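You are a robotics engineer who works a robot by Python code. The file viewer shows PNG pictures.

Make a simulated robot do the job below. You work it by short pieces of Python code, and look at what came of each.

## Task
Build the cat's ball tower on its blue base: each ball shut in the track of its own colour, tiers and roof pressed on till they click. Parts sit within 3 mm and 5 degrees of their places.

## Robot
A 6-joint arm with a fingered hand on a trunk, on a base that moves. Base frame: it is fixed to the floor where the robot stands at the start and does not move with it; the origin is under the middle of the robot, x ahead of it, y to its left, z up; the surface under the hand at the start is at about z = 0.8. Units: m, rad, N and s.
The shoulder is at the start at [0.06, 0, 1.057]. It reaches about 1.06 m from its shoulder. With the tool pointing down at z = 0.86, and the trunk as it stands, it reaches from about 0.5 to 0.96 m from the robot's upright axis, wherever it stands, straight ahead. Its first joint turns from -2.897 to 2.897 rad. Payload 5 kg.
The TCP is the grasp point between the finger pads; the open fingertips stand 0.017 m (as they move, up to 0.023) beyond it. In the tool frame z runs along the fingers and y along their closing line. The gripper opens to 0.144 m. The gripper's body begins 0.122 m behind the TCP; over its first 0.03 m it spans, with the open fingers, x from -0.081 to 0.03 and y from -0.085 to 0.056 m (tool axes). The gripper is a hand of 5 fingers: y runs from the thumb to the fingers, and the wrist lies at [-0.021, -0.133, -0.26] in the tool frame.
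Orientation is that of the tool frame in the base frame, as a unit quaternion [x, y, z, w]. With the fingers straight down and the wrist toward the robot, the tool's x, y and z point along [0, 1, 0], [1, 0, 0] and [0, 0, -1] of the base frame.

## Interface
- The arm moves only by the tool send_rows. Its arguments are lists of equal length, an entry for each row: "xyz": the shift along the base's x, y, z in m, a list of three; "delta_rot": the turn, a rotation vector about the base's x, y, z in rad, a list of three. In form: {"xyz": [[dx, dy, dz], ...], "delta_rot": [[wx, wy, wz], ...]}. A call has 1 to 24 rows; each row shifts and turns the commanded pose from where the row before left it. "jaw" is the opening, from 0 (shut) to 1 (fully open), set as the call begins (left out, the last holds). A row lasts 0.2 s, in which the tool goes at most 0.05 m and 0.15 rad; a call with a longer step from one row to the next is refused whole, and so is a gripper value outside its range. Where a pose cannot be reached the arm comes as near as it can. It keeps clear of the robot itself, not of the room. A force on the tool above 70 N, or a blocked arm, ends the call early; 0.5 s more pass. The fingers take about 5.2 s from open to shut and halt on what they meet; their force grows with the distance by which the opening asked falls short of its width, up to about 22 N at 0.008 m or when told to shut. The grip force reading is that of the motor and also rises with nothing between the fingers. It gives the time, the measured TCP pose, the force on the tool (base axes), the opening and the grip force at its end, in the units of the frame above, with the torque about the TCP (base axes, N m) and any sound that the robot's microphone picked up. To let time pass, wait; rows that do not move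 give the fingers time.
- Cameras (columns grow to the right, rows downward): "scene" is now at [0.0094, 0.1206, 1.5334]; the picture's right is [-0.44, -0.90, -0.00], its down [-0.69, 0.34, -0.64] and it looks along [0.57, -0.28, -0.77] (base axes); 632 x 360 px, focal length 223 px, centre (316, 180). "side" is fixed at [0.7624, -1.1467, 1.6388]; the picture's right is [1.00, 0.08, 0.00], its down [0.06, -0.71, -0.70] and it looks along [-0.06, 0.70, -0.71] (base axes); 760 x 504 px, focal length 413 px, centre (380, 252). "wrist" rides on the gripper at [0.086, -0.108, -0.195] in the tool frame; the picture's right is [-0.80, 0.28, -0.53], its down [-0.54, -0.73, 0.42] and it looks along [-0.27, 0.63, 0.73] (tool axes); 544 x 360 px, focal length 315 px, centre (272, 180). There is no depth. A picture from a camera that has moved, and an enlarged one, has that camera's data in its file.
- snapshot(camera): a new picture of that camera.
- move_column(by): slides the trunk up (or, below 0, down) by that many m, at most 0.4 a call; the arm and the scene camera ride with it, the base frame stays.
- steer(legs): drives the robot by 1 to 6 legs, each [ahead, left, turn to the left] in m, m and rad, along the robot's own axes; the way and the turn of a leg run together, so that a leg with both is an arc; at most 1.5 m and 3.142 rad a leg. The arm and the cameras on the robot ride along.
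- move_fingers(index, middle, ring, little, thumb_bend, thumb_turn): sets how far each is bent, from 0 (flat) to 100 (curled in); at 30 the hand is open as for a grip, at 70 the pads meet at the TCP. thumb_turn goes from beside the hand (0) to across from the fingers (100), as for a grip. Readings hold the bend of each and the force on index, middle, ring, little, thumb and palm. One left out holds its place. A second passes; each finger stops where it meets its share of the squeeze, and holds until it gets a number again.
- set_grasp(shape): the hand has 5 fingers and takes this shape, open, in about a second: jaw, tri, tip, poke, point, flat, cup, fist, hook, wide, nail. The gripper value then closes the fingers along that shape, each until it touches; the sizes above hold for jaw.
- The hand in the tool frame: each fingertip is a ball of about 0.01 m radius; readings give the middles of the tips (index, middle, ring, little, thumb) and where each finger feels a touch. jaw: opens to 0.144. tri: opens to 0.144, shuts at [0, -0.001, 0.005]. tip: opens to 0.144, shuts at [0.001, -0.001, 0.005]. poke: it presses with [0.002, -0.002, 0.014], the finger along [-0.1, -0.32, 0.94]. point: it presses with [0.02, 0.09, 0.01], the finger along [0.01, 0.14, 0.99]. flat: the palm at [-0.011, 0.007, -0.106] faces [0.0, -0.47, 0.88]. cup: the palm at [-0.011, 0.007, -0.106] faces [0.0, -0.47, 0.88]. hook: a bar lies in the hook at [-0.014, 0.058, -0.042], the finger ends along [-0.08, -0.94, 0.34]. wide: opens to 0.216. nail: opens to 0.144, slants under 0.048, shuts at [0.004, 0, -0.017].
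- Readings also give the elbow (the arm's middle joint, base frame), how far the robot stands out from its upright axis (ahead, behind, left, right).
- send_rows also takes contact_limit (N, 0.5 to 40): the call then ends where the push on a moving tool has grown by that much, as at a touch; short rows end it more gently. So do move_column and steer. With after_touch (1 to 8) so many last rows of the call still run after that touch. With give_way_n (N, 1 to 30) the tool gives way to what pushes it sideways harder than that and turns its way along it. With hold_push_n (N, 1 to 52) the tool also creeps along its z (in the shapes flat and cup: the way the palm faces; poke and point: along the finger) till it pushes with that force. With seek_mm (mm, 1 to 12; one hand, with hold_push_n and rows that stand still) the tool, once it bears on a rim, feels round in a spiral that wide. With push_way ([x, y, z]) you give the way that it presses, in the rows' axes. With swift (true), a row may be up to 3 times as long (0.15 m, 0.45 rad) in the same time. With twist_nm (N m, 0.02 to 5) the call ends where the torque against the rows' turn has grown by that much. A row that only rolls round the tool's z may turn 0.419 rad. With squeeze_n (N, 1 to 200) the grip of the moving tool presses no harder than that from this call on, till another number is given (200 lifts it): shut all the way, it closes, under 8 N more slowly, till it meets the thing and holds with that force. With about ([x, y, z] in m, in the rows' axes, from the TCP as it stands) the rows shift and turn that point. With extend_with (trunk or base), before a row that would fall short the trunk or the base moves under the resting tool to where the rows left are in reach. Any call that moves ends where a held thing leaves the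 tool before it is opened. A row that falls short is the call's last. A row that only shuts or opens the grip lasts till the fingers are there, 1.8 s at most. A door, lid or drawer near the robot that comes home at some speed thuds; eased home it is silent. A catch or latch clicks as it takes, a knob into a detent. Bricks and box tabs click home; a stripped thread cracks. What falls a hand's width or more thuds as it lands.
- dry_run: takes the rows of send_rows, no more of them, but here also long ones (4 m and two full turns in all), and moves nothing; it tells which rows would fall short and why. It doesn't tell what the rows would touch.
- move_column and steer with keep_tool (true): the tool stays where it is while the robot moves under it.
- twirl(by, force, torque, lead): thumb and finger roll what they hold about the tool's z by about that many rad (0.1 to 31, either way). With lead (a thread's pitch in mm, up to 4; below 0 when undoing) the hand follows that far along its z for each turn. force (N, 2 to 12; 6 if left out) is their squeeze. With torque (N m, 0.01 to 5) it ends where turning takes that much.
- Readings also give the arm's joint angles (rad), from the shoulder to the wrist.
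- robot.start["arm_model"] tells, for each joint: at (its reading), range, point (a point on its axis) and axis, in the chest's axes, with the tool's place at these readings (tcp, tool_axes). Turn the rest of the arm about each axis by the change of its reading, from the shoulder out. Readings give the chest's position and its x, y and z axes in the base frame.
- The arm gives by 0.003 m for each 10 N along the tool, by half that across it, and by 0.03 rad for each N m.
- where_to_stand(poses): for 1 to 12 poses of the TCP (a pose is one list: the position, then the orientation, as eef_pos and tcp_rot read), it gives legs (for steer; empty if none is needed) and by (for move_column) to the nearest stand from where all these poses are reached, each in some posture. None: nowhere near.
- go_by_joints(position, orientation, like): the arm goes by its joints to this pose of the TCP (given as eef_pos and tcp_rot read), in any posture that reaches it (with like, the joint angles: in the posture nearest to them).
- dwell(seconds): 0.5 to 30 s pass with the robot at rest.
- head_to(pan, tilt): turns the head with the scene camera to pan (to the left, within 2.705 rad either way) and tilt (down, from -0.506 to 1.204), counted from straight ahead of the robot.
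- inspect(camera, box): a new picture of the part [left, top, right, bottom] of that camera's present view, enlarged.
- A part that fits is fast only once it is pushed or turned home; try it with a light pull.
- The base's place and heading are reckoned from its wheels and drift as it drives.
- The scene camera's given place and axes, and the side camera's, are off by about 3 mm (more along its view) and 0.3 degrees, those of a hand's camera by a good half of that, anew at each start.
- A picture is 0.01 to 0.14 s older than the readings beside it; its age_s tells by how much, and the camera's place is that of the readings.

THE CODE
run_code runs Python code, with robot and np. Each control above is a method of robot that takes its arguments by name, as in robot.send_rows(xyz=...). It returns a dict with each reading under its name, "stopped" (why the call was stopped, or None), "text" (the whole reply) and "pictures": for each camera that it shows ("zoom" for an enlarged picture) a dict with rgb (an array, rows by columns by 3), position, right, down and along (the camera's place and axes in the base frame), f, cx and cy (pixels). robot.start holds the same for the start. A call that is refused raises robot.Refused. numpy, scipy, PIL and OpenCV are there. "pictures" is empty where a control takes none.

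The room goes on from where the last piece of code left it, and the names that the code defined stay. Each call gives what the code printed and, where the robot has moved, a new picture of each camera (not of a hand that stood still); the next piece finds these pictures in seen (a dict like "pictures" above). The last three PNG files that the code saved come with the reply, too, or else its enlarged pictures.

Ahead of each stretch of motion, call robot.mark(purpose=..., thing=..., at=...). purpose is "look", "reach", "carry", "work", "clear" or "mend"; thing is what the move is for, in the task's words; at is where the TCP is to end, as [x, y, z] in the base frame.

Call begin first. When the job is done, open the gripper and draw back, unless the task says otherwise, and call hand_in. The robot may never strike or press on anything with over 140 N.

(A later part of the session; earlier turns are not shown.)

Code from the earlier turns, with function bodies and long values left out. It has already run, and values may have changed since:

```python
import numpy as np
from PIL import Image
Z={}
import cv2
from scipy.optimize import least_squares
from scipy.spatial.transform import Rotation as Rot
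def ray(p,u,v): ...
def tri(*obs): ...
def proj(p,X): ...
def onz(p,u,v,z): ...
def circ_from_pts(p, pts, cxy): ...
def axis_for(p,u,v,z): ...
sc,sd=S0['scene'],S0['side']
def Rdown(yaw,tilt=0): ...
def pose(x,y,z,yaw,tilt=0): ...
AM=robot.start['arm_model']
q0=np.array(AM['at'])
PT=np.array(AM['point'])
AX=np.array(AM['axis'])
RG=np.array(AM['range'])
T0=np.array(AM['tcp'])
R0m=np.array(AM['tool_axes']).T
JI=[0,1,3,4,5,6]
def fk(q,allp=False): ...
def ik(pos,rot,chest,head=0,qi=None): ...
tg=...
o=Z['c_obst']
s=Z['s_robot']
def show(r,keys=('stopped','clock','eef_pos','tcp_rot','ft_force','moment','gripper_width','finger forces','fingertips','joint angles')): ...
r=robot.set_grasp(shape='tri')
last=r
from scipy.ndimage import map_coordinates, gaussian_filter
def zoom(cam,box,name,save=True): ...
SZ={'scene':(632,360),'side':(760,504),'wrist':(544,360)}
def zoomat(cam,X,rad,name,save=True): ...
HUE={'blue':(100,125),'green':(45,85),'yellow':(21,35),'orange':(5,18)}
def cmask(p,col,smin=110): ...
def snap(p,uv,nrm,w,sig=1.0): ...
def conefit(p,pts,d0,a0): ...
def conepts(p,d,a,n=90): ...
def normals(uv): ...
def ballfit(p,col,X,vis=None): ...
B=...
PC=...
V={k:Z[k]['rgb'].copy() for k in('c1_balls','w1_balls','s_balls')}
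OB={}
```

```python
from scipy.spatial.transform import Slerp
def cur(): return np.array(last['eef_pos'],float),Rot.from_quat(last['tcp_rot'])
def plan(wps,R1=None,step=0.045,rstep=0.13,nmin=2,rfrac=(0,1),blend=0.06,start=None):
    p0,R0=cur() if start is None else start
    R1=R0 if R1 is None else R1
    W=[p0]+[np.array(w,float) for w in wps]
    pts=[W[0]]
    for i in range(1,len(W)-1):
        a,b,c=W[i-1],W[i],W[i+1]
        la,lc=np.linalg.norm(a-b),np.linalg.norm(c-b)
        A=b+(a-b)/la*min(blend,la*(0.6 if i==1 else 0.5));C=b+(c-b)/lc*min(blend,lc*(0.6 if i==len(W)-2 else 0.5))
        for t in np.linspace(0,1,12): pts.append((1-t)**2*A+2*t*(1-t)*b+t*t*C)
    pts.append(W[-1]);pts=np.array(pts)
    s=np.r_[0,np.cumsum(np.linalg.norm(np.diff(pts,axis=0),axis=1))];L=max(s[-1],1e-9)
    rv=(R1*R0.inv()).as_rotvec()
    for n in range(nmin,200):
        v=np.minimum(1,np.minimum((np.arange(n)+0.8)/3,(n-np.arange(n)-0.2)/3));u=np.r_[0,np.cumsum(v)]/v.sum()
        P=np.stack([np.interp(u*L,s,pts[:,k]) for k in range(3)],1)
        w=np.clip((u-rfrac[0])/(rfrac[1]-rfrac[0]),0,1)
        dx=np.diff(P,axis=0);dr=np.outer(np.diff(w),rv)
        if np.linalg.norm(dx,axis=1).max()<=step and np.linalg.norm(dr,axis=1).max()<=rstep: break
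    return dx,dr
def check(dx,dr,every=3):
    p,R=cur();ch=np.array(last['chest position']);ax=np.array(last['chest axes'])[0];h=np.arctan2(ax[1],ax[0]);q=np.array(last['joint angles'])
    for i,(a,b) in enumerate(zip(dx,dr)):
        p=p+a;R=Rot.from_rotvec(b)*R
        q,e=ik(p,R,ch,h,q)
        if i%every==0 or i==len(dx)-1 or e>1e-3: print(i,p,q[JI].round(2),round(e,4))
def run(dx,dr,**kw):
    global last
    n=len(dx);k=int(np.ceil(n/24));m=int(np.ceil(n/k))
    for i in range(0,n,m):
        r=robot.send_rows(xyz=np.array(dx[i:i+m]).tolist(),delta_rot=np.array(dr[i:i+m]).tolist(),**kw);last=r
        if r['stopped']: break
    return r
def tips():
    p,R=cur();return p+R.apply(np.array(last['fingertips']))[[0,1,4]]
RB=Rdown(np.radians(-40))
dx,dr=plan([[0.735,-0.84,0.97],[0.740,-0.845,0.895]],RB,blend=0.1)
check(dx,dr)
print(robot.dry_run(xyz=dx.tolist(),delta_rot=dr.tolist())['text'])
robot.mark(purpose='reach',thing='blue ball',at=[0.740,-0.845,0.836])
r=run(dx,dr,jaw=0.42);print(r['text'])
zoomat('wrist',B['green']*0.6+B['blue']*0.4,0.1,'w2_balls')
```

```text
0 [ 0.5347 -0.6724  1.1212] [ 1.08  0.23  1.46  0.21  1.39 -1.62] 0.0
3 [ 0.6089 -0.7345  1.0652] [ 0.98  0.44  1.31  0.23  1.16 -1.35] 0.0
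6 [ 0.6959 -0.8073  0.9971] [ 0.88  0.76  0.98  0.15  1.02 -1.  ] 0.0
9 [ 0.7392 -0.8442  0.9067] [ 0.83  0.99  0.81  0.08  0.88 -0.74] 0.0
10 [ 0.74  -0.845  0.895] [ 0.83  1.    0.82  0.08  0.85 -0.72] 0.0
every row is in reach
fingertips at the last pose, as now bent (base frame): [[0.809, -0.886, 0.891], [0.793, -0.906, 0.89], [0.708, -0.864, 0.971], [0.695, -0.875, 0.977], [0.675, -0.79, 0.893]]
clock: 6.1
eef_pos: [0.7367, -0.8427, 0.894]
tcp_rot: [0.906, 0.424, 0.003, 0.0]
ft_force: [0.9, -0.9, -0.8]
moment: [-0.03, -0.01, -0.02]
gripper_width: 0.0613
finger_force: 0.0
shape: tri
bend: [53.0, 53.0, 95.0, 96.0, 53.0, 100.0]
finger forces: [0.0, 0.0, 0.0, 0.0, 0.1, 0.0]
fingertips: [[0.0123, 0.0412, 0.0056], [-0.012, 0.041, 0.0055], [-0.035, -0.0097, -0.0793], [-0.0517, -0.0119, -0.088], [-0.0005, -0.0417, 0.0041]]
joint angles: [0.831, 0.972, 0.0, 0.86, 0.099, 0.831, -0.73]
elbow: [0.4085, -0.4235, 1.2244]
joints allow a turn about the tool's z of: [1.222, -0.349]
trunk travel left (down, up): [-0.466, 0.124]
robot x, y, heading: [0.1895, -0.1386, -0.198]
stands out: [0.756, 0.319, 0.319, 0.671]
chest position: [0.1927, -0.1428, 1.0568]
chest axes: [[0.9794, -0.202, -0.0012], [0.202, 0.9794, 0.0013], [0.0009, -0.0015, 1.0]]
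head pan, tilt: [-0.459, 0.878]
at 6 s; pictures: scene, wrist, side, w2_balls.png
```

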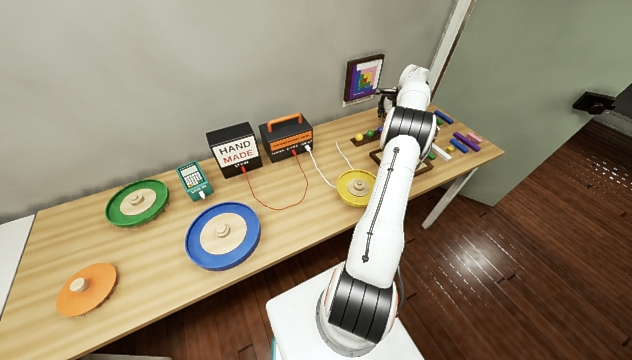

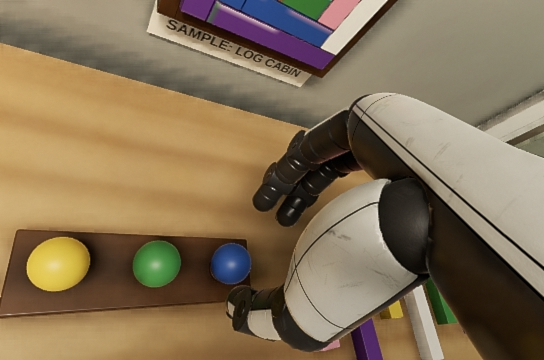

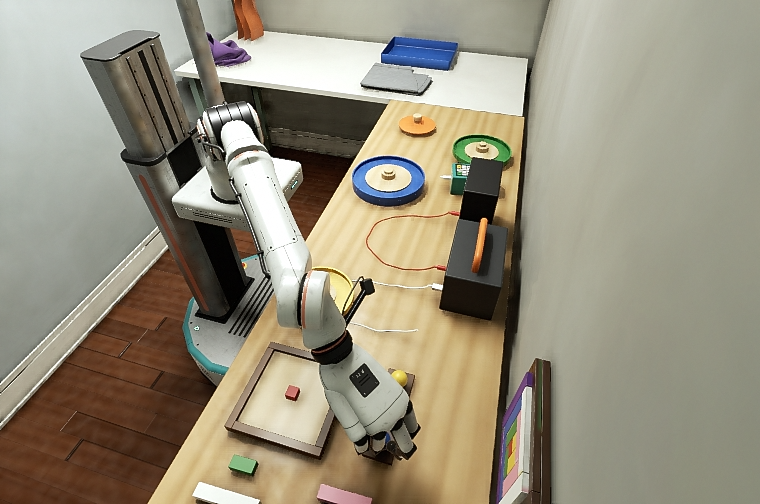

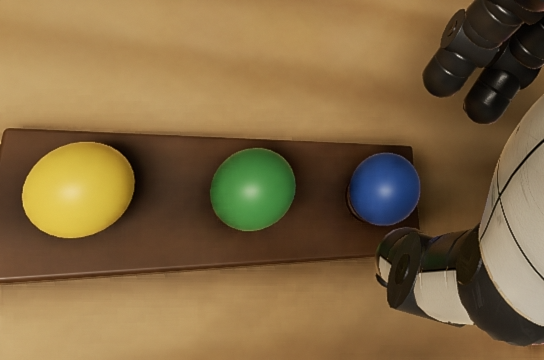

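```python
for col in B:
    ob,a=ballfit(Z['w2_balls'],col,B[col]);OB[col]['w2']=ob
    o,d=ray(*ob)
    print(col,'onz',onz(*ob,0.8275),'by size',o+d*0.018/np.sin(a),'tri w1w2',tri(ob,OB[col]['w1_balls']),'all',tri(*OB[col].values()))
p=Z['w2_balls'];v=p['rgb'].copy()
for t in tips():
    d=t-p['position'];n=np.linalg.norm(d)
    for u,w in conepts(p,d/n,np.arcsin(0.01/n),30): cv2.circle(v,(int(u),int(w)),1,(255,0,255),-1)
Image.fromarray(v).resize((1088,720)).save('tips.png')
print(tips())
```

```text
blue onz [ 0.7403 -0.8469  0.8275] by size [ 0.7401 -0.846   0.8293] tri w1w2 (array([ 0.7408, -0.8478,  0.8241]), [0.0009, 0.0009]) all (array([ 0.7422, -0.8477,  0.8244]), [0.004, 0.0016, 0.0015, 0.0017])
green onz [ 0.7539 -0.7833  0.8275] by size [ 0.7537 -0.783   0.8284] tri w1w2 (array([ 0.7548, -0.7839,  0.8231]), [0.0006, 0.0006]) all (array([ 0.7559, -0.7837,  0.8241]), [0.0038, 0.0015, 0.0013, 0.0015])
yellow onz [ 0.7674 -0.7196  0.8275] by size [ 0.7673 -0.7195  0.8283] tri w1w2 (array([ 0.7686, -0.7195,  0.8232]), [0.0003, 0.0003]) all (array([ 0.7696, -0.7196,  0.8243]), [0.0035, 0.0014, 0.0013, 0.0014])
[[ 0.7762 -0.8596  0.8886]
 [ 0.7605 -0.8782  0.8885]
 [ 0.7044 -0.8164  0.8898]]
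at 6 s; pictures: tips.png
```

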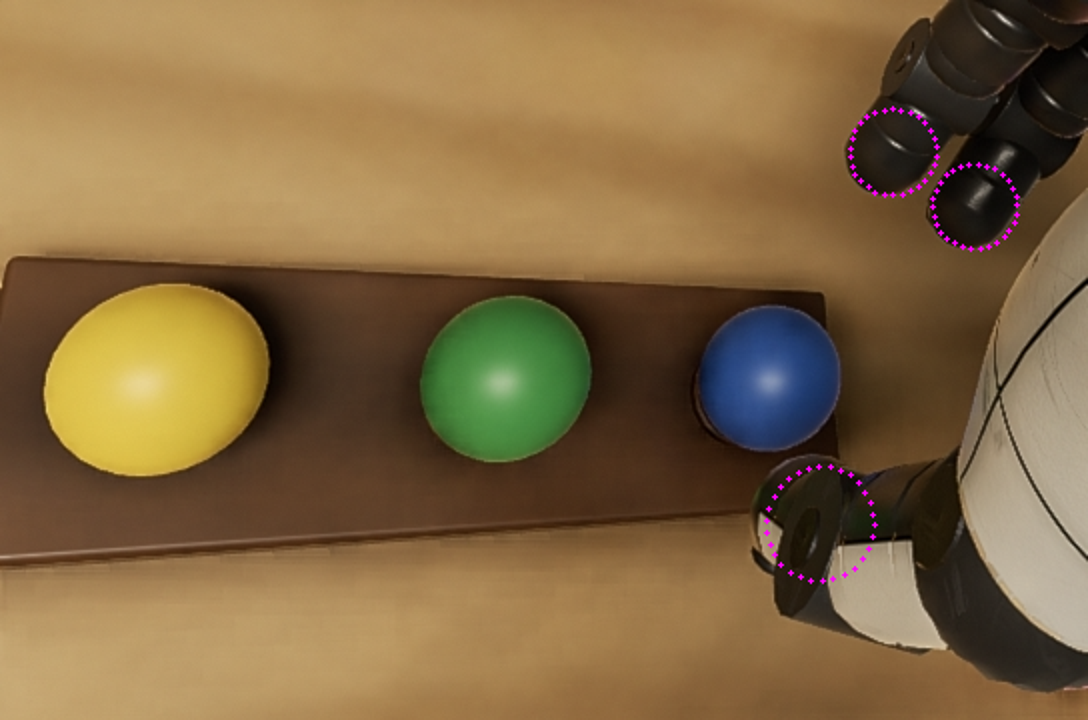

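```python
B['blue']=np.array([0.7405,-0.8472,0.8265]);B['green']=np.array([0.7542,-0.7835,0.8265]);B['yellow']=np.array([0.7678,-0.7196,0.8265])
robot.mark(purpose='reach',thing='blue ball',at=[0.74,-0.8468,0.831])
r=run(*plan([[0.740,-0.8468,0.831]],RB,step=0.025));show(r)
zoomat('wrist',B['green']*0.6+B['blue']*0.4,0.1,'w3_balls')
for col in ('green','yellow'):
    ob,a=ballfit(Z['w3_balls'],col,B[col]);OB[col]['w3']=ob
    o,d=ray(*ob)
    print(col,'onz',onz(*ob,0.8265),'by size',o+d*0.018/np.sin(a),'tri',tri(ob,OB[col]['w2']))
```

```text
stopped None
clock 7.2
eef_pos [0.7436, -0.8468, 0.832]
tcp_rot [0.908, 0.419, -0.001, -0.003]
ft_force [-0.6, -0.2, 0.5]
moment [-0.01, 0.01, 0.02]
gripper_width 0.0607
finger forces [0.0, 0.0, 0.1, 0.0, 0.0, 0.1]
fingertips [[0.0123, 0.0412, 0.0056], [-0.012, 0.041, 0.0055], [-0.035, -0.0097, -0.0793], [-0.0517, -0.0119, -0.088], [-0.0005, -0.0417, 0.0041]]
joint angles [0.822, 1.063, 0.0, 0.85, 0.129, 0.74, -0.712]
green onz [ 0.7543 -0.7839  0.8265] by size [ 0.7539 -0.7832  0.8284] tri (array([ 0.7532, -0.782 ,  0.8318]), [0.0001, 0.0001])
yellow onz [ 0.7679 -0.7198  0.8265] by size [ 0.7674 -0.7197  0.8283] tri (array([ 0.7661, -0.7194,  0.8334]), [0.0001, 0.0001])
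at 7 s; pictures: scene, wrist, side, w3_balls.png
```

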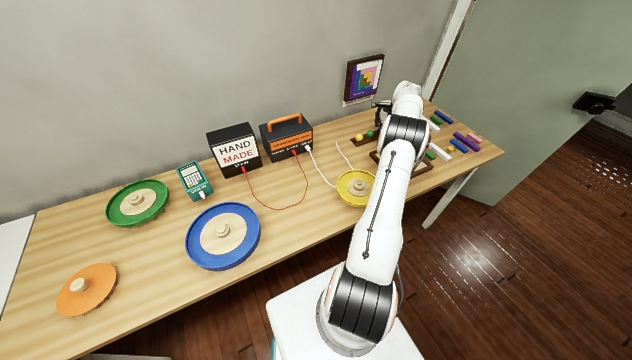

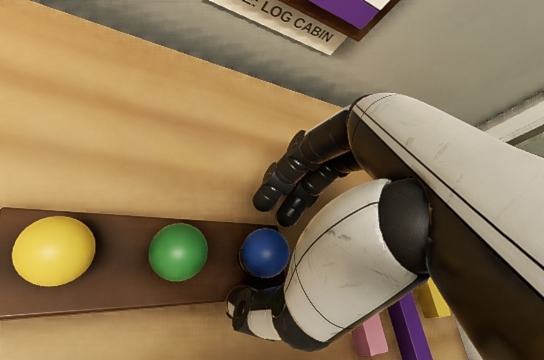

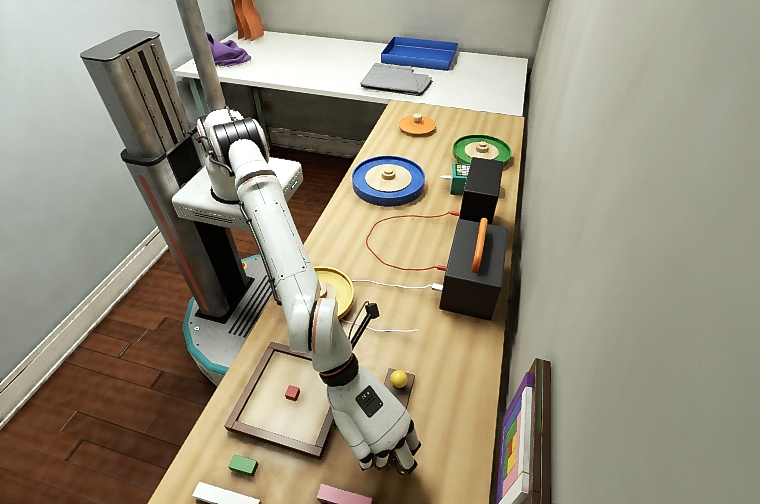

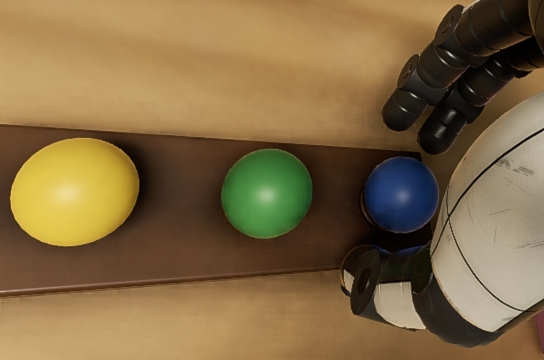

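```python
import re,ast
def cmd(N=16):
    T=np.array(last['fingertips']);acc=[]
    for i in range(N):
        o=np.ones(3)*((i+0.5)/N-0.5)*0.001
        t=robot.dry_run(xyz=[o.tolist()],delta_rot=[[0,0,0]])['text']
        acc.append(np.array(ast.literal_eval(re.search(r'\(base frame\): (\[\[.*\]\])',t).group(1)))-o)
    W=np.mean(acc,0)
    R,rs=Rot.align_vectors(W-W.mean(0),T-T.mean(0))
    return W.mean(0)-R.apply(T.mean(0)),R
pc,Rc=cmd();print('cmd',pc,(Rc*RB.inv()).as_rotvec(),'meas',cur()[0],(cur()[1]*RB.inv()).as_rotvec())
robot.mark(purpose='reach',thing='blue ball',at=[0.7403,-0.847,0.8315])
d=np.array([0.7403,-0.847,0.8315])-cur()[0]
r=run([d,[0,0,0],[0,0,0]]+[[0,0,0]]*4,np.zeros((7,3)),jaw=0,squeeze_n=8);print(r['text'])
zoomat('wrist',B['blue'],0.06,'w4_ball')
pc,Rc=cmd();print('cmd',pc,(Rc*RB.inv()).as_rotvec())
```

```text
cmd [ 0.7419 -0.847   0.8324] [ 0.0048  0.0051 -0.0111] meas [ 0.7436 -0.8468  0.832 ] [ 0.0046  0.0043 -0.008 ]
clock: 9.1
eef_pos: [0.7394, -0.8473, 0.8323]
tcp_rot: [0.908, 0.42, -0.001, -0.003]
ft_force: [0.6, 1.2, -0.2]
mean force: [0.3, 0.21, 0.07]
moment: [0.02, -0.02, -0.02]
gripper_width: 0.0293
finger_force: 8.1
shape: tri
bend: [63.0, 63.0, 97.0, 98.0, 61.0, 100.0]
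finger forces: [3.5, 3.1, 0.0, 0.0, 6.6, 0.0]
fingertips: [[0.0115, 0.0232, 0.0053], [-0.0118, 0.0233, 0.0048], [-0.0351, -0.0104, -0.0833], [-0.0511, -0.0107, -0.0914], [0.0004, -0.0274, 0.0042]]
touch: [[0.0091, 0.0163, 0.0046], [-0.0081, 0.0155, 0.0045], -, -, [-0.0002, -0.0179, 0.0027]]
joint angles: [0.826, 1.058, 0.0, 0.859, 0.136, 0.737, -0.721]
elbow: [0.4197, -0.4347, 1.1981]
joints allow a turn about the tool's z of: [1.222, -0.349]
trunk travel left (down, up): [-0.466, 0.124]
robot x, y, heading: [0.1895, -0.1386, -0.198]
stands out: [0.748, 0.319, 0.319, 0.674]
chest position: [0.1928, -0.1428, 1.0568]
chest axes: [[0.9794, -0.2021, -0.0013], [0.2021, 0.9794, 0.0014], [0.001, -0.0016, 1.0]]
head pan, tilt: [-0.459, 0.878]
cmd [ 0.7387 -0.8474  0.8321] [-0.0025  0.004   0.0005]
at 9 s; pictures: scene, wrist, side, w4_ball.png
```

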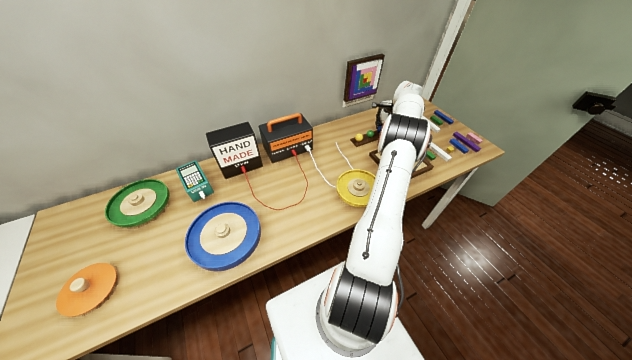

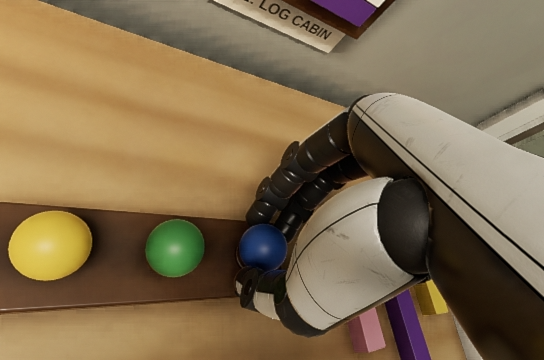

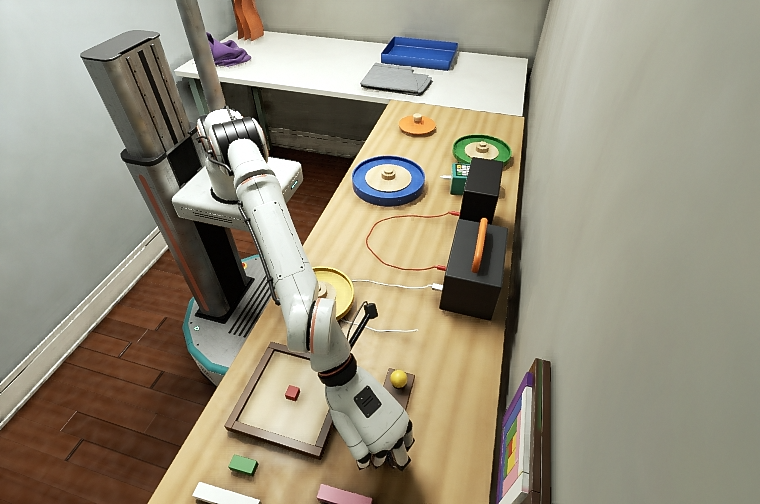

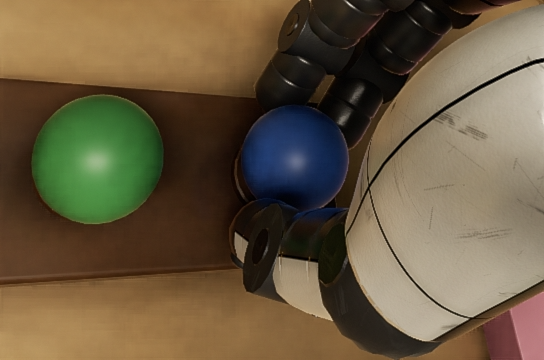

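```python
def tiermodel(Ro,rp):
    # heights relative to rim top
    return {'rim':[Ro,0,'all'],'rimin':[Ro-0.004,0,'all'],'disc':[Ro-0.045,-0.0075,'all'],'floor':[Ro-0.004,-0.015,'far'],'hub':[0.024,0.014,'near'],'hubbot':[0.024,-0.003,'near'],'peg':[rp,0.022,'near']}
MOD={'blue':tiermodel(0.122,0.016),'green':tiermodel(0.106,0.013),'yellow':tiermodel(0.090,0.010),'roof':{'rim':[0.074,0,'all'],'knobbot':[0.018,0.021,'near']}}
def cpts(c,r,dz,n=120,R=None):
    t=np.linspace(0,2*np.pi,n,endpoint=False);P=np.c_[r*np.cos(t),r*np.sin(t),dz+0*t]
    if R is not None: P=R.apply(P)
    return c+P,t
def edges(p,c,cir,w,R=None,gmin=4):
    P,t=cpts(c,cir[0],cir[1],R=R);uv=proj(p,P);q,g,ok=snap(p,uv,normals(uv),w)
    d=p['position'][:2]-c[:2];cs=(np.cos(t)*d[0]+np.sin(t)*d[1])/np.linalg.norm(d)
    if cir[2]=='near': ok&=cs>0.2
    if cir[2]=='far': ok&=cs<-0.2
    return q[ok&(g>gmin)]
def cres(p,q,c,r,dz,R=None):
    if len(q)==0: return np.zeros(0)
    uv=proj(p,cpts(c,r,dz,360,R)[0]);n=normals(uv)
    i=((q[:,None]-uv[None])**2).sum(-1).argmin(1)
    return ((q-uv[i])*n[i]).sum(1)
def gradim(p):
    im=gaussian_filter(p['rgb'].astype(float),(1.2,1.2,0));gy,gx=np.gradient(im,axis=(0,1));return gx,gy
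def coarse(p,c,mod,keys,rng=0.012,st=0.001):
    gx,gy=gradim(p);H,W=gx.shape[:2];best=(-1,None)
    Ps=[cpts(c,mod[k][0],mod[k][1])[0] for k in keys];N=np.vstack([normals(proj(p,P)) for P in Ps]);P=np.vstack(Ps)
    for a in np.arange(-rng,rng+1e-6,st):
        for b in np.arange(-rng,rng+1e-6,st):
            uv=proj(p,P+[a,b,0]).astype(int);ok=(uv[:,0]>=0)&(uv[:,0]<W)&(uv[:,1]>=0)&(uv[:,1]<H)
            u=uv[ok];n=N[ok]
            s=np.minimum(np.linalg.norm(gx[u[:,1],u[:,0]]*n[:,:1]+gy[u[:,1],u[:,0]]*n[:,1:],axis=1),25).sum()
            if s>best[0]: best=(s,c+[a,b,0])
    return best[1]
def fitpart(p,c,mod,keys=('rim','rimin','disc'),freez=False,rng=0.012):
    keys=[k for k in keys if k in mod];c=np.array(c,float)
    if rng: c=coarse(p,c,mod,keys,rng)
    for w in (4,3,2.5):
        E={k:edges(p,c,mod[k],w) for k in keys}
        def f(x):
            cc=c+np.r_[x[:2],x[2] if freez else 0]
            return np.concatenate([cres(p,E[k],cc,*mod[k][:2]) for k in keys])
        s=least_squares(f,np.zeros(3 if freez else 2),loss='cauchy',f_scale=0.5,x_scale=1e-3,diff_step=None)
        c=c+np.r_[s.x[:2],s.x[2] if freez else 0]
    return c,int((np.abs(s.fun)<1).sum()),round(float(np.median(np.abs(s.fun))),2)
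def draw(p,items,name,sc=1.5):
    v=np.array(Image.fromarray(p['rgb']).resize((int(p['rgb'].shape[1]*sc),int(p['rgb'].shape[0]*sc)),Image.BICUBIC))
    for it in items:
        c,mod=it[:2];R=it[2] if len(it)>2 else None
        for k,m in mod.items():
            for u,w in proj(p,cpts(c,m[0],m[1],60 if m[0]>0.03 else 24,R)[0])*sc: cv2.circle(v,(int(u),int(w)),1,(255,0,255),-1)
    Image.fromarray(v).save(name+'.png')
RZ={'blue':0.837,'green':0.829,'yellow':0.829,'roof':0.8155}
FIT={}
for part,names in (('blue',['s_blue','c_blue','c1_blue']),('green',['s_gr','c_gr','c1_green']),('yellow',['s_yel','c_yel','w_yel','c1_yellow','w1_yellow']),('roof',['s_gr','c_roof','c1_roof'])):
    for nme in names:
        p=Z[nme];c,n,e=fitpart(p,np.r_[PC[part][:2],RZ[part]],MOD[part]);FIT[part,nme]=c
        c2,n2,e2=fitpart(p,c,MOD[part],freez=True,rng=0)
        print(part,nme,c,n,e,'free',c2,n2,e2)
for part,nme in (('blue','s_blue'),('blue','c1_blue'),('green','c1_green'),('yellow','s_yel'),('yellow','w1_yellow')):
    p=Z[nme];c=FIT[part,nme];out={}
    for k,m in MOD[part].items():
        q=edges(p,c,m,5)
        s=least_squares(lambda x:cres(p,q,c,x[0],x[1]),m[:2],loss='cauchy',f_scale=0.5,x_scale=1e-3);out[k]=(s.x*1000).round(1).tolist()
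    print(part,nme,out)
draw(Z['c1_blue'],[(FIT['blue','c1_blue'],MOD['blue'])],'o1');draw(Z['c1_green'],[(FIT['green','c1_green'],MOD['green'])],'o2');draw(Z['w1_yellow'],[(FIT['yellow','w1_yellow'],MOD['yellow'])],'o3')
```

```text
blue s_blue [0.6994 0.002  0.837 ] 242 0.26 free [0.6992 0.0044 0.8353] 273 0.3
blue c_blue [0.7014 0.0047 0.837 ] 264 0.3 free [0.7026 0.0045 0.8357] 315 0.44
blue c1_blue [0.6974 0.0081 0.837 ] 298 0.25 free [0.698  0.0081 0.8359] 320 0.47
green s_gr [1.029  0.2062 0.829 ] 220 0.26 free [1.0294 0.2087 0.8276] 237 0.34
green c_gr [1.0319 0.2097 0.829 ] 290 0.49 free [1.0315 0.2097 0.8294] 283 0.45
green c1_green [1.0274 0.2143 0.829 ] 302 0.63 free [1.0256 0.2136 0.8307] 240 0.45
yellow s_yel [ 0.555  -0.5064  0.829 ] 250 0.5 free [ 0.5545 -0.5047  0.827 ] 287 0.49
yellow c_yel [ 0.5594 -0.5051  0.829 ] 236 0.24 free [ 0.5624 -0.5086  0.8247] 254 0.26
yellow w_yel [ 0.5572 -0.509   0.829 ] 240 0.24 free [ 0.5575 -0.5093  0.8281] 241 0.25
yellow c1_yellow [ 0.5565 -0.5024  0.829 ] 239 0.25 free [ 0.5571 -0.5032  0.8277] 250 0.25
yellow w1_yellow [ 0.5529 -0.5031  0.829 ] 174 0.5 free [ 0.5534 -0.503   0.8268] 211 0.26
roof s_gr [0.79   0.3969 0.8155] 109 0.02 free [0.79   0.3967 0.8156] 109 0.01
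roof c_roof [0.7923 0.3996 0.8155] 113 0.27 free [0.7891 0.3985 0.8184] 103 0.06
roof c1_roof [0.787  0.4038 0.8155] 110 0.49 free [0.7847 0.4019 0.8185] 108 0.02
blue s_blue {'rim': [121.8, 0.0], 'rimin': [117.2, -0.3], 'disc': [77.1, -7.5], 'floor': [117.1, -13.4], 'hub': [23.7, 13.4], 'hubbot': [23.7, -3.6], 'peg': [15.6, 22.1]}
blue c1_blue {'rim': [121.9, -0.1], 'rimin': [117.2, -0.5], 'disc': [77.2, -7.5], 'floor': [116.9, -12.7], 'hub': [23.4, 12.5], 'hubbot': [23.9, -3.4], 'peg': [15.4, 21.1]}
green c1_green {'rim': [106.2, -0.2], 'rimin': [101.4, -0.2], 'disc': [61.4, -7.4], 'floor': [101.2, -12.9], 'hub': [23.9, 13.5], 'hubbot': [23.9, -3.4], 'peg': [12.6, 22.0]}
yellow s_yel {'rim': [89.8, 0.3], 'rimin': [85.4, -0.4], 'disc': [45.1, -7.7], 'floor': [85.2, -13.3], 'hub': [22.9, 14.4], 'hubbot': [24.0, -3.3], 'peg': [15.7, 31.8]}
yellow w1_yellow {'rim': [90.0, -0.9], 'rimin': [85.2, -1.0], 'disc': [44.9, -7.3], 'floor': [93.2, -34.0], 'hub': [24.2, 15.4], 'hubbot': [23.5, -4.5], 'peg': [10.2, 23.5]}
at 9 s; pictures: o1.png, o2.png, o3.png
```

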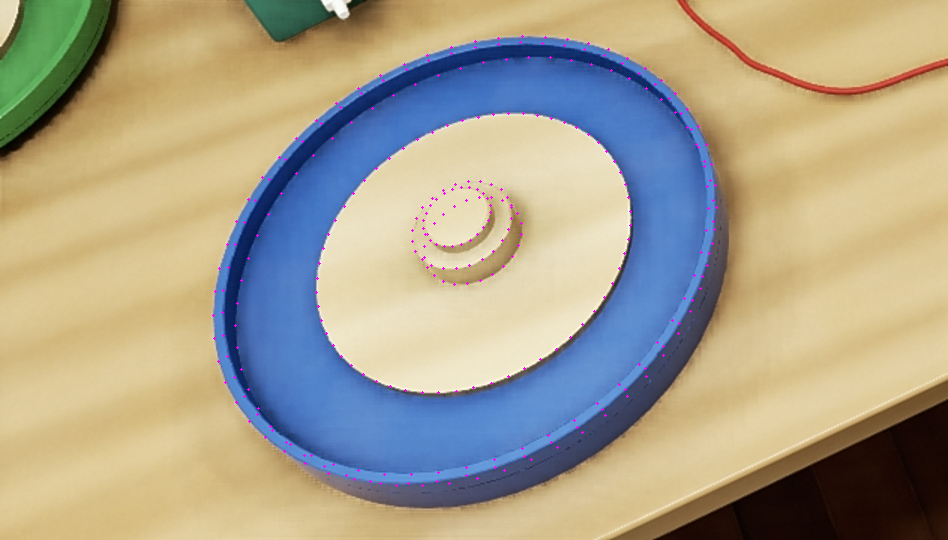

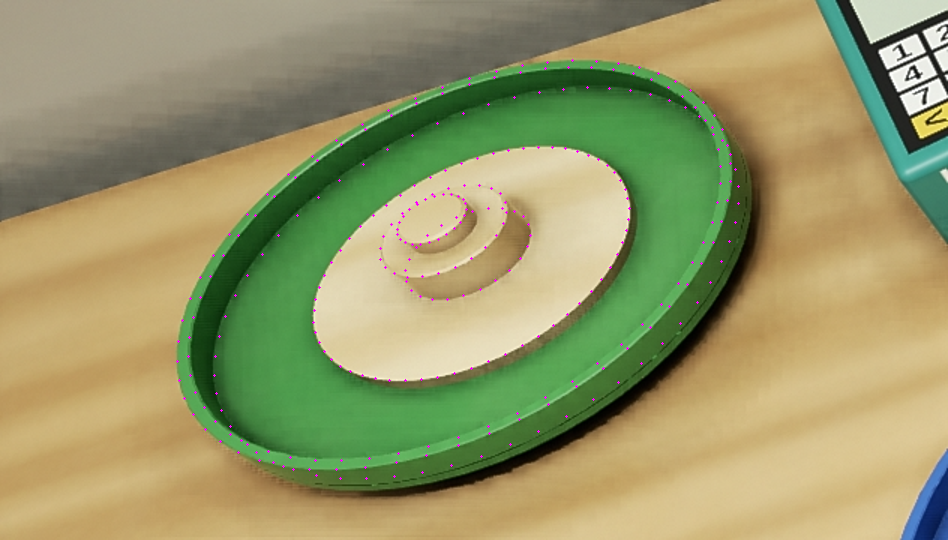

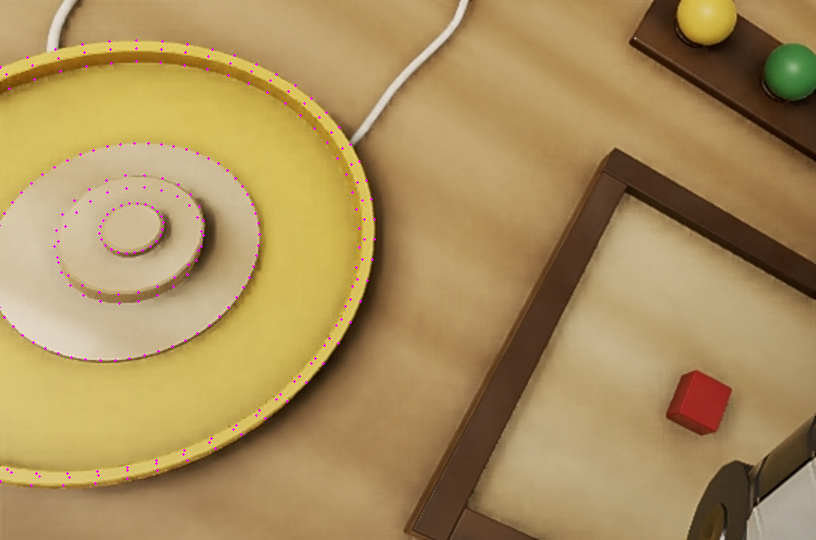

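```python
def tiermodel(Ro,rp):
    return {'rim':[Ro,0,'all'],'rimin':[Ro-0.0048,-0.0002,'all'],'disc':[Ro-0.0449,-0.0073,'all'],'floor':[Ro-0.0049,-0.013,'far'],'hub':[0.0237,0.0136,'near'],'hubbot':[0.0239,-0.0035,'near'],'peg':[rp-0.0004,0.022,'near']}
MOD.update({'blue':tiermodel(0.122,0.016),'green':tiermodel(0.106,0.013),'yellow':tiermodel(0.090,0.010)})
ch=np.array(last['chest position']);hd=-0.2035
C0=np.array([0.696,0.007])
for yaw in (-30,-20,-10,0,10,20,30,40,50,60,70):
    s=f'{yaw:4d}'
    for nm,ang,rr,z in (('R',yaw-102,0.097,0.846),('L',yaw+102,0.097,0.846),('C',0,0,0.893)):
        P=np.r_[C0+rr*np.array([np.cos(np.radians(ang)),np.sin(np.radians(ang))]),z]
        q,e=ik(P,Rdown(np.radians(yaw)),ch,hd,np.array([0,0,0,2,0,0.6,0.]));s+=f' {nm} {q[3:].round(2)} {e:.3f}'
    print(s)
for yaw in (-100,-90,-80,-30,-20,-10,0,10,20):
    q,e=ik([0.554,-0.504,0.842],Rdown(np.radians(yaw)),ch,hd,np.array([0,0,0,2,0,0.6,0.]));print('yel',yaw,q.round(2),round(e,3))
for yaw in (0,10,25,40,50,60):
    q,e=ik([1.026,0.213,0.842],Rdown(np.radians(yaw)),ch,hd,np.array([0,0,0,2,0,0.6,0.]));print('gr',yaw,q.round(2),round(e,3))
```

```text
-30 R [ 2.57 -1.32  0.69  1.81] 0.003 L [ 2.06 -1.19  0.9   1.72] 0.000 C [ 2.28 -1.16  0.85  1.59] 0.000
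 -20 R [ 2.57 -1.35  0.51  1.69] 0.009 L [ 2.15 -1.24  0.76  1.7 ] 0.000 C [ 2.33 -1.16  0.69  1.49] 0.000
 -10 R [ 2.57 -1.4   0.31  1.6 ] 0.007 L [ 2.25 -1.29  0.62  1.68] 0.000 C [ 2.37 -1.13  0.53  1.37] 0.000
   0 R [ 2.56 -1.62  0.11  1.69] 0.000 L [ 2.33 -1.35  0.48  1.65] 0.000 C [ 2.4  -1.01  0.36  1.15] 0.000
  10 R [ 2.5   1.54  0.08 -1.67] 0.000 L [ 2.41 -1.42  0.32  1.63] 0.000 C [ 2.41 -0.65  0.22  0.68] 0.000
  20 R [ 2.43  1.33  0.25 -1.73] 0.000 L [ 2.47 -1.5   0.16  1.6 ] 0.000 C [ 2.4   0.21  0.18 -0.35] 0.000
  30 R [ 2.34  1.17  0.4  -1.83] 0.000 L [ 2.51  1.72  0.02 -1.76] 0.000 C [ 2.38  0.74  0.29 -1.12] 0.000
  40 R [ 2.24  1.03  0.55 -1.91] 0.000 L [ 2.53  1.43  0.21 -1.77] 0.000 C [ 2.34  0.85  0.44 -1.48] 0.000
  50 R [ 2.14  0.89  0.69 -2.  ] 0.000 L [ 2.54  1.26  0.39 -1.92] 0.000 C [ 2.29  0.83  0.6  -1.72] 0.000
  60 R [ 2.03  0.77  0.82 -2.08] 0.000 L [ 2.51  1.09  0.57 -2.07] 0.000 C [ 2.23  0.77  0.75 -1.9 ] 0.000
  70 R [ 1.92  0.66  0.95 -2.17] 0.000 L [ 2.47  0.93  0.74 -2.21] 0.000 C [ 2.16  0.68  0.9  -2.05] 0.000
yel -100 [ 0.41  0.15  0.    2.33 -1.28  0.77  1.81] 0.0
yel -90 [ 0.45  0.1   0.    2.39 -1.35  0.63  1.78] 0.0
yel -80 [ 0.51  0.07  0.    2.43 -1.42  0.47  1.74] 0.0
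yel -30 [ 0.84  0.09  0.    2.4   1.27  0.36 -1.86] 0.0
yel -20 [ 0.88  0.13  0.    2.35  1.12  0.51 -1.97] 0.0
yel -10 [ 0.92  0.18  0.    2.29  0.97  0.66 -2.08] 0.0
yel 0 [ 0.94  0.22  0.    2.23  0.84  0.8  -2.19] 0.0
yel 10 [ 0.95  0.27  0.    2.15  0.71  0.93 -2.3 ] 0.0
yel 20 [ 0.95  0.33  0.    2.08  0.59  1.06 -2.4 ] 0.0
gr 0 [-0.7   1.06  0.    0.84 -0.67  0.83  0.54] 0.0
gr 10 [-0.67  1.03  0.    0.88 -0.48  0.72  0.29] 0.0
gr 25 [-0.62  1.04  0.    0.88 -0.15  0.68 -0.21] 0.0
gr 40 [-0.57  1.09  0.    0.78  0.11  0.79 -0.72] 0.0
gr 50 [-0.55  1.17  0.    0.64  0.19  0.94 -1.  ] 0.0
gr 60 [-0.52  1.34  0.    0.32  0.16  1.21 -1.22] 0.0
at 9 s; pictures: none, as the robot has not moved
```

```python
RC=RB   # commanded orientation as I track it
def go(wps,R1=None,chk=False,dry=False,opts={},**kw):
    global RC
    R1=RC if R1 is None else R1
    pc,_=cmd(8)
    dx,dr=plan(wps,R1,start=(pc,RC),**opts)
    if chk or dry: check(dx,dr)
    if len(dx)<=24:
        t=robot.dry_run(xyz=dx.tolist(),delta_rot=dr.tolist())['text']
        if not t.startswith('every row'): print(t);raise RuntimeError('reach')
    print('rows',len(dx))
    if dry: return
    r=run(dx,dr,**kw);RC=R1
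    if r['stopped']: print('STOPPED',r['stopped'])
    return r
def spot(c,rr,yaw): a=np.radians(yaw-102);return np.array(c[:2])+rr*np.array([np.cos(a),np.sin(a)])
sp=spot(C0,0.097,45);RP=Rdown(np.radians(45))
W=[[0.739,-0.847,0.96],[sp[0],sp[1],0.96],[sp[0],sp[1],0.90]]
go(W,RP,dry=True,opts=dict(step=0.049,blend=0.08,rfrac=(0.05,0.95)))
```

```text
0 [ 0.7394 -0.8473  0.8447] [ 0.83  1.05  0.84  0.12  0.77 -0.72] 0.0
3 [ 0.7401 -0.8135  0.9505] [ 0.83  0.89  0.87  0.12  0.98 -0.92] 0.0
6 [ 0.7419 -0.6754  0.9602] [ 0.75  0.56  1.38  0.34  0.87 -1.21] 0.0
9 [ 0.7437 -0.5358  0.9602] [ 0.63  0.34  1.72  0.47  0.85 -1.45] 0.0
12 [ 0.7455 -0.3963  0.9602] [ 0.46  0.17  1.94  0.53  0.85 -1.59] 0.0
15 [ 0.7473 -0.2567  0.9602] [ 0.23  0.06  2.08  0.55  0.85 -1.64] 0.0
18 [ 0.749  -0.1173  0.9576] [-0.05  0.04  2.11  0.56  0.82 -1.62] 0.0
21 [ 0.7496 -0.0742  0.9002] [-0.14  0.14  2.16  0.74  0.7  -1.74] 0.0
rows 22
at 9 s; pictures: scene, wrist, side
```

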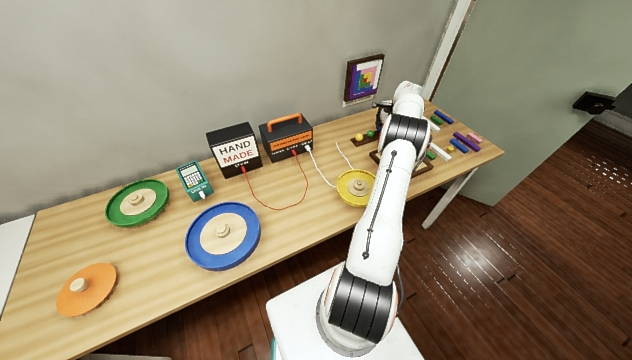

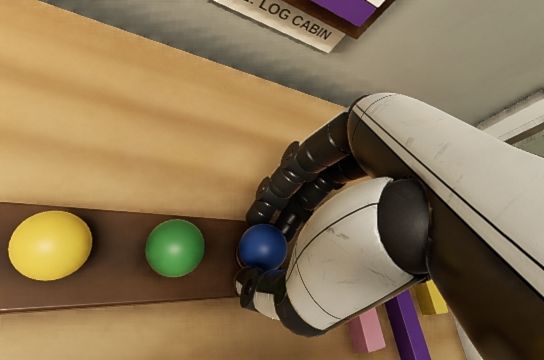

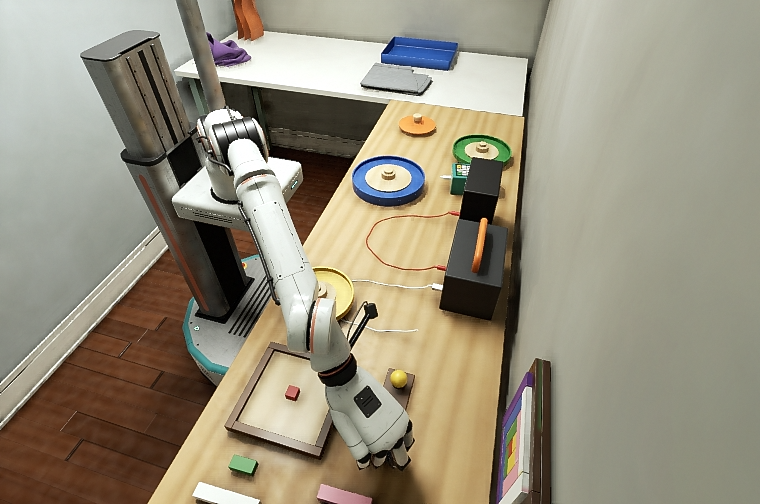

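```python
robot.mark(purpose='carry',thing='blue ball',at=[sp[0],sp[1],0.846])
W=[[0.739,-0.847,0.95],[sp[0],sp[1],0.95],[sp[0],sp[1],0.89]]
r=go(W,RP,opts=dict(step=0.049,blend=0.08,rfrac=(0.05,0.95)));show(r);print(r.get('touch'))
cb=np.r_[C0,0.8355]
p=zoomat('wrist',cb,0.13,'w5_blue',False)
c,n,e=fitpart(p,cb,MOD['blue']);print(c,n,e)
c,n,e=fitpart(p,c,MOD['blue'],keys=MOD['blue'].keys(),freez=True,rng=0);print(c,n,e)
draw(p,[(c,MOD['blue'])],'o1',2)
```

```text
rows 21
stopped None
clock 14.3
eef_pos [0.7506, -0.0748, 0.889]
tcp_rot [0.385, 0.923, -0.003, -0.001]
ft_force [0.3, -1.0, -0.7]
moment [0.02, 0.01, -0.03]
gripper_width 0.0285
finger forces [3.3, 3.9, 0.1, 0.1, 7.4, 0.0]
fingertips [[0.0128, 0.0223, 0.0048], [-0.0119, 0.0227, 0.006], [-0.0366, -0.0065, -0.0926], [-0.0519, -0.0079, -0.0996], [-0.0014, -0.0268, 0.0033]]
joint angles [-0.133, 0.155, 0.0, 2.164, 0.782, 0.677, -1.782]
[[0.0096, 0.0148, 0.0036], [-0.008, 0.016, 0.0047], None, None, [-0.0009, -0.0181, 0.0028]]
[0.6969 0.0039 0.8355] 248 0.25
[0.6968 0.0038 0.8358] 452 0.25
at 14 s; pictures: scene, wrist, side, o1.png
```

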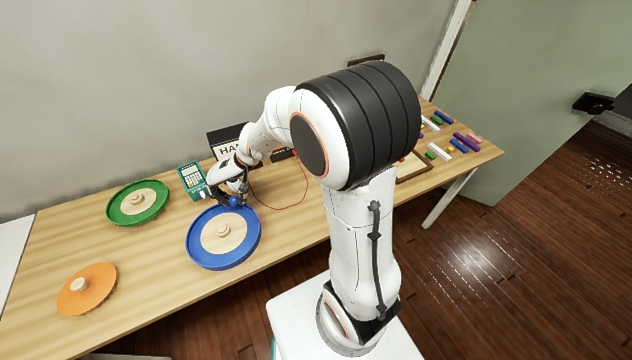

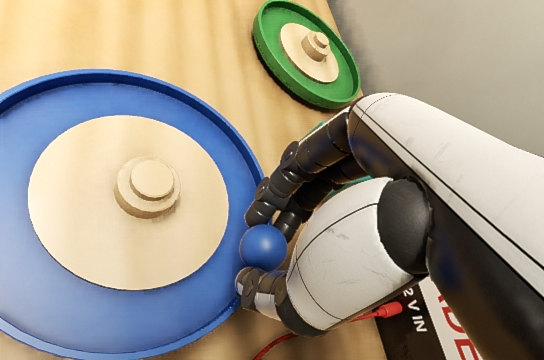

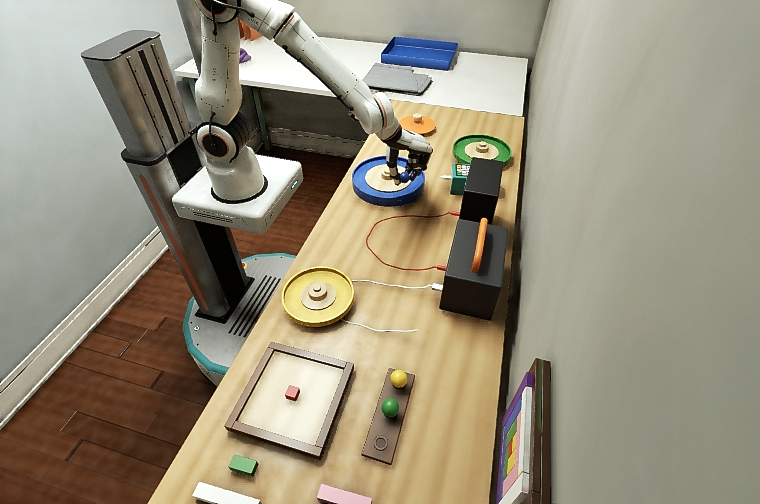

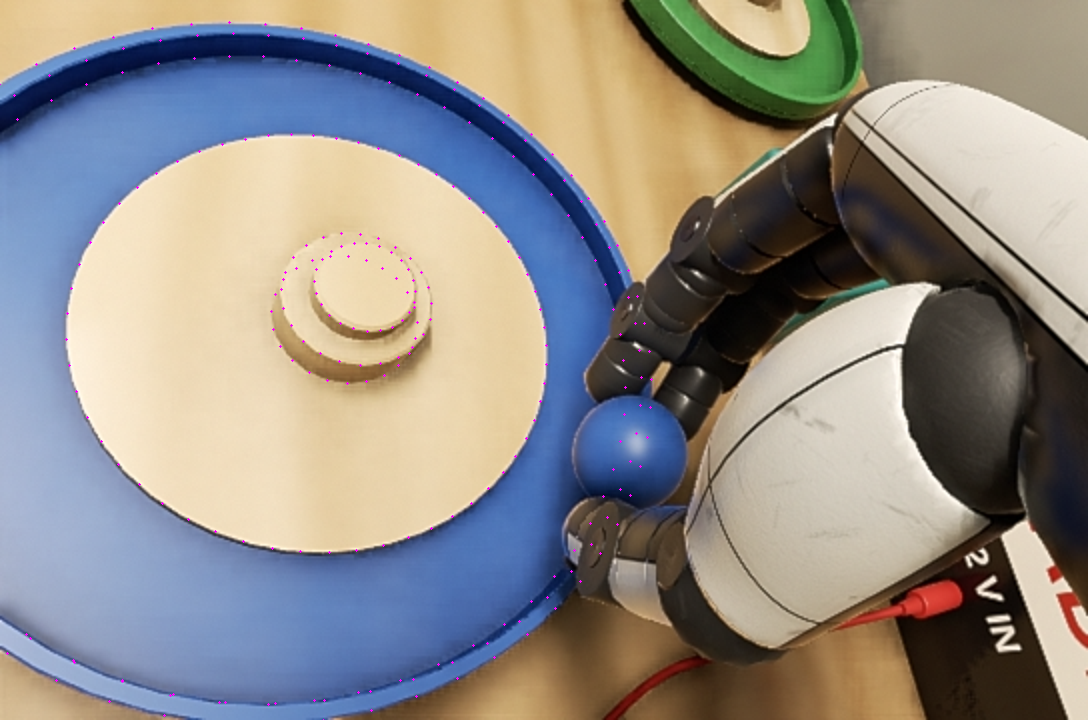

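```python
CB=c.copy()
p=zoomat('wrist',PC['green'],0.13,'w5_green',False)
print('green',fitpart(p,np.r_[1.026,0.211,0.8278],MOD['green']))
sp=spot(CB,0.096,45)
robot.mark(purpose='carry',thing='blue ball',at=[sp[0],sp[1],0.845])
r=go([[sp[0],sp[1],0.853]],opts=dict(step=0.02));show(r,('eef_pos','ft_force'))
e=sp-cur()[0][:2];print(e)
r=run([[e[0]*0.4,e[1]*0.4,-0.002]]*2+[[0,0,-0.002]]*2+[[0,0,-0.001]],np.zeros((5,3)),contact_limit=2.5);print(r['text'])
zoomat('scene',np.r_[sp,0.84],0.07,'c5')
zoomat('side',np.r_[sp,0.84],0.07,'s5');
```

```text
green (array([1.0262, 0.2094, 0.8278]), 289, 0.26)
rows 2
eef_pos [0.7508, -0.0773, 0.8521]
ft_force [0.0, -0.3, 0.3]
[-0.0017  0.0006]
clock: 16.7
eef_pos: [0.7489, -0.0766, 0.8471]
tcp_rot: [0.385, 0.923, -0.002, -0.001]
ft_force: [-0.3, 0.1, 0.6]
moment: [0.03, 0.0, -0.05]
gripper_width: 0.0293
finger_force: 8.4
shape: tri
bend: [63.0, 64.0, 100.0, 100.0, 61.0, 100.0]
finger forces: [4.1, 3.3, 0.0, 0.1, 7.4, 0.1]
fingertips: [[0.0128, 0.0223, 0.0048], [-0.013, 0.0216, 0.0043], [-0.0366, -0.0065, -0.0926], [-0.0519, -0.0079, -0.0996], [0.0002, -0.0269, 0.0037]]
touch: [[0.0103, 0.0152, 0.005], [-0.0091, 0.0146, 0.0037], -, -, [-0.0005, -0.0178, 0.0026]]
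joint angles: [-0.129, 0.237, 0.0, 2.189, 0.944, 0.616, -1.939]
elbow: [0.3725, -0.1617, 1.3934]
joints allow a turn about the tool's z of: [0.524, -1.396]
trunk travel left (down, up): [-0.466, 0.124]
robot x, y, heading: [0.1895, -0.1386, -0.198]
stands out: [0.625, 0.319, 0.319, 0.319]
chest position: [0.1922, -0.1412, 1.0573]
chest axes: [[0.9794, -0.2021, -0.0008], [0.2021, 0.9794, -0.0007], [0.0009, 0.0005, 1.0]]
head pan, tilt: [-0.459, 0.878]
stopped in row 5: the force on the tool changed by as much as was asked; the commanded pose now lies on the row's line, as far along as the tool got
at 17 s; pictures: scene, wrist, side, c5.png, s5.png
```

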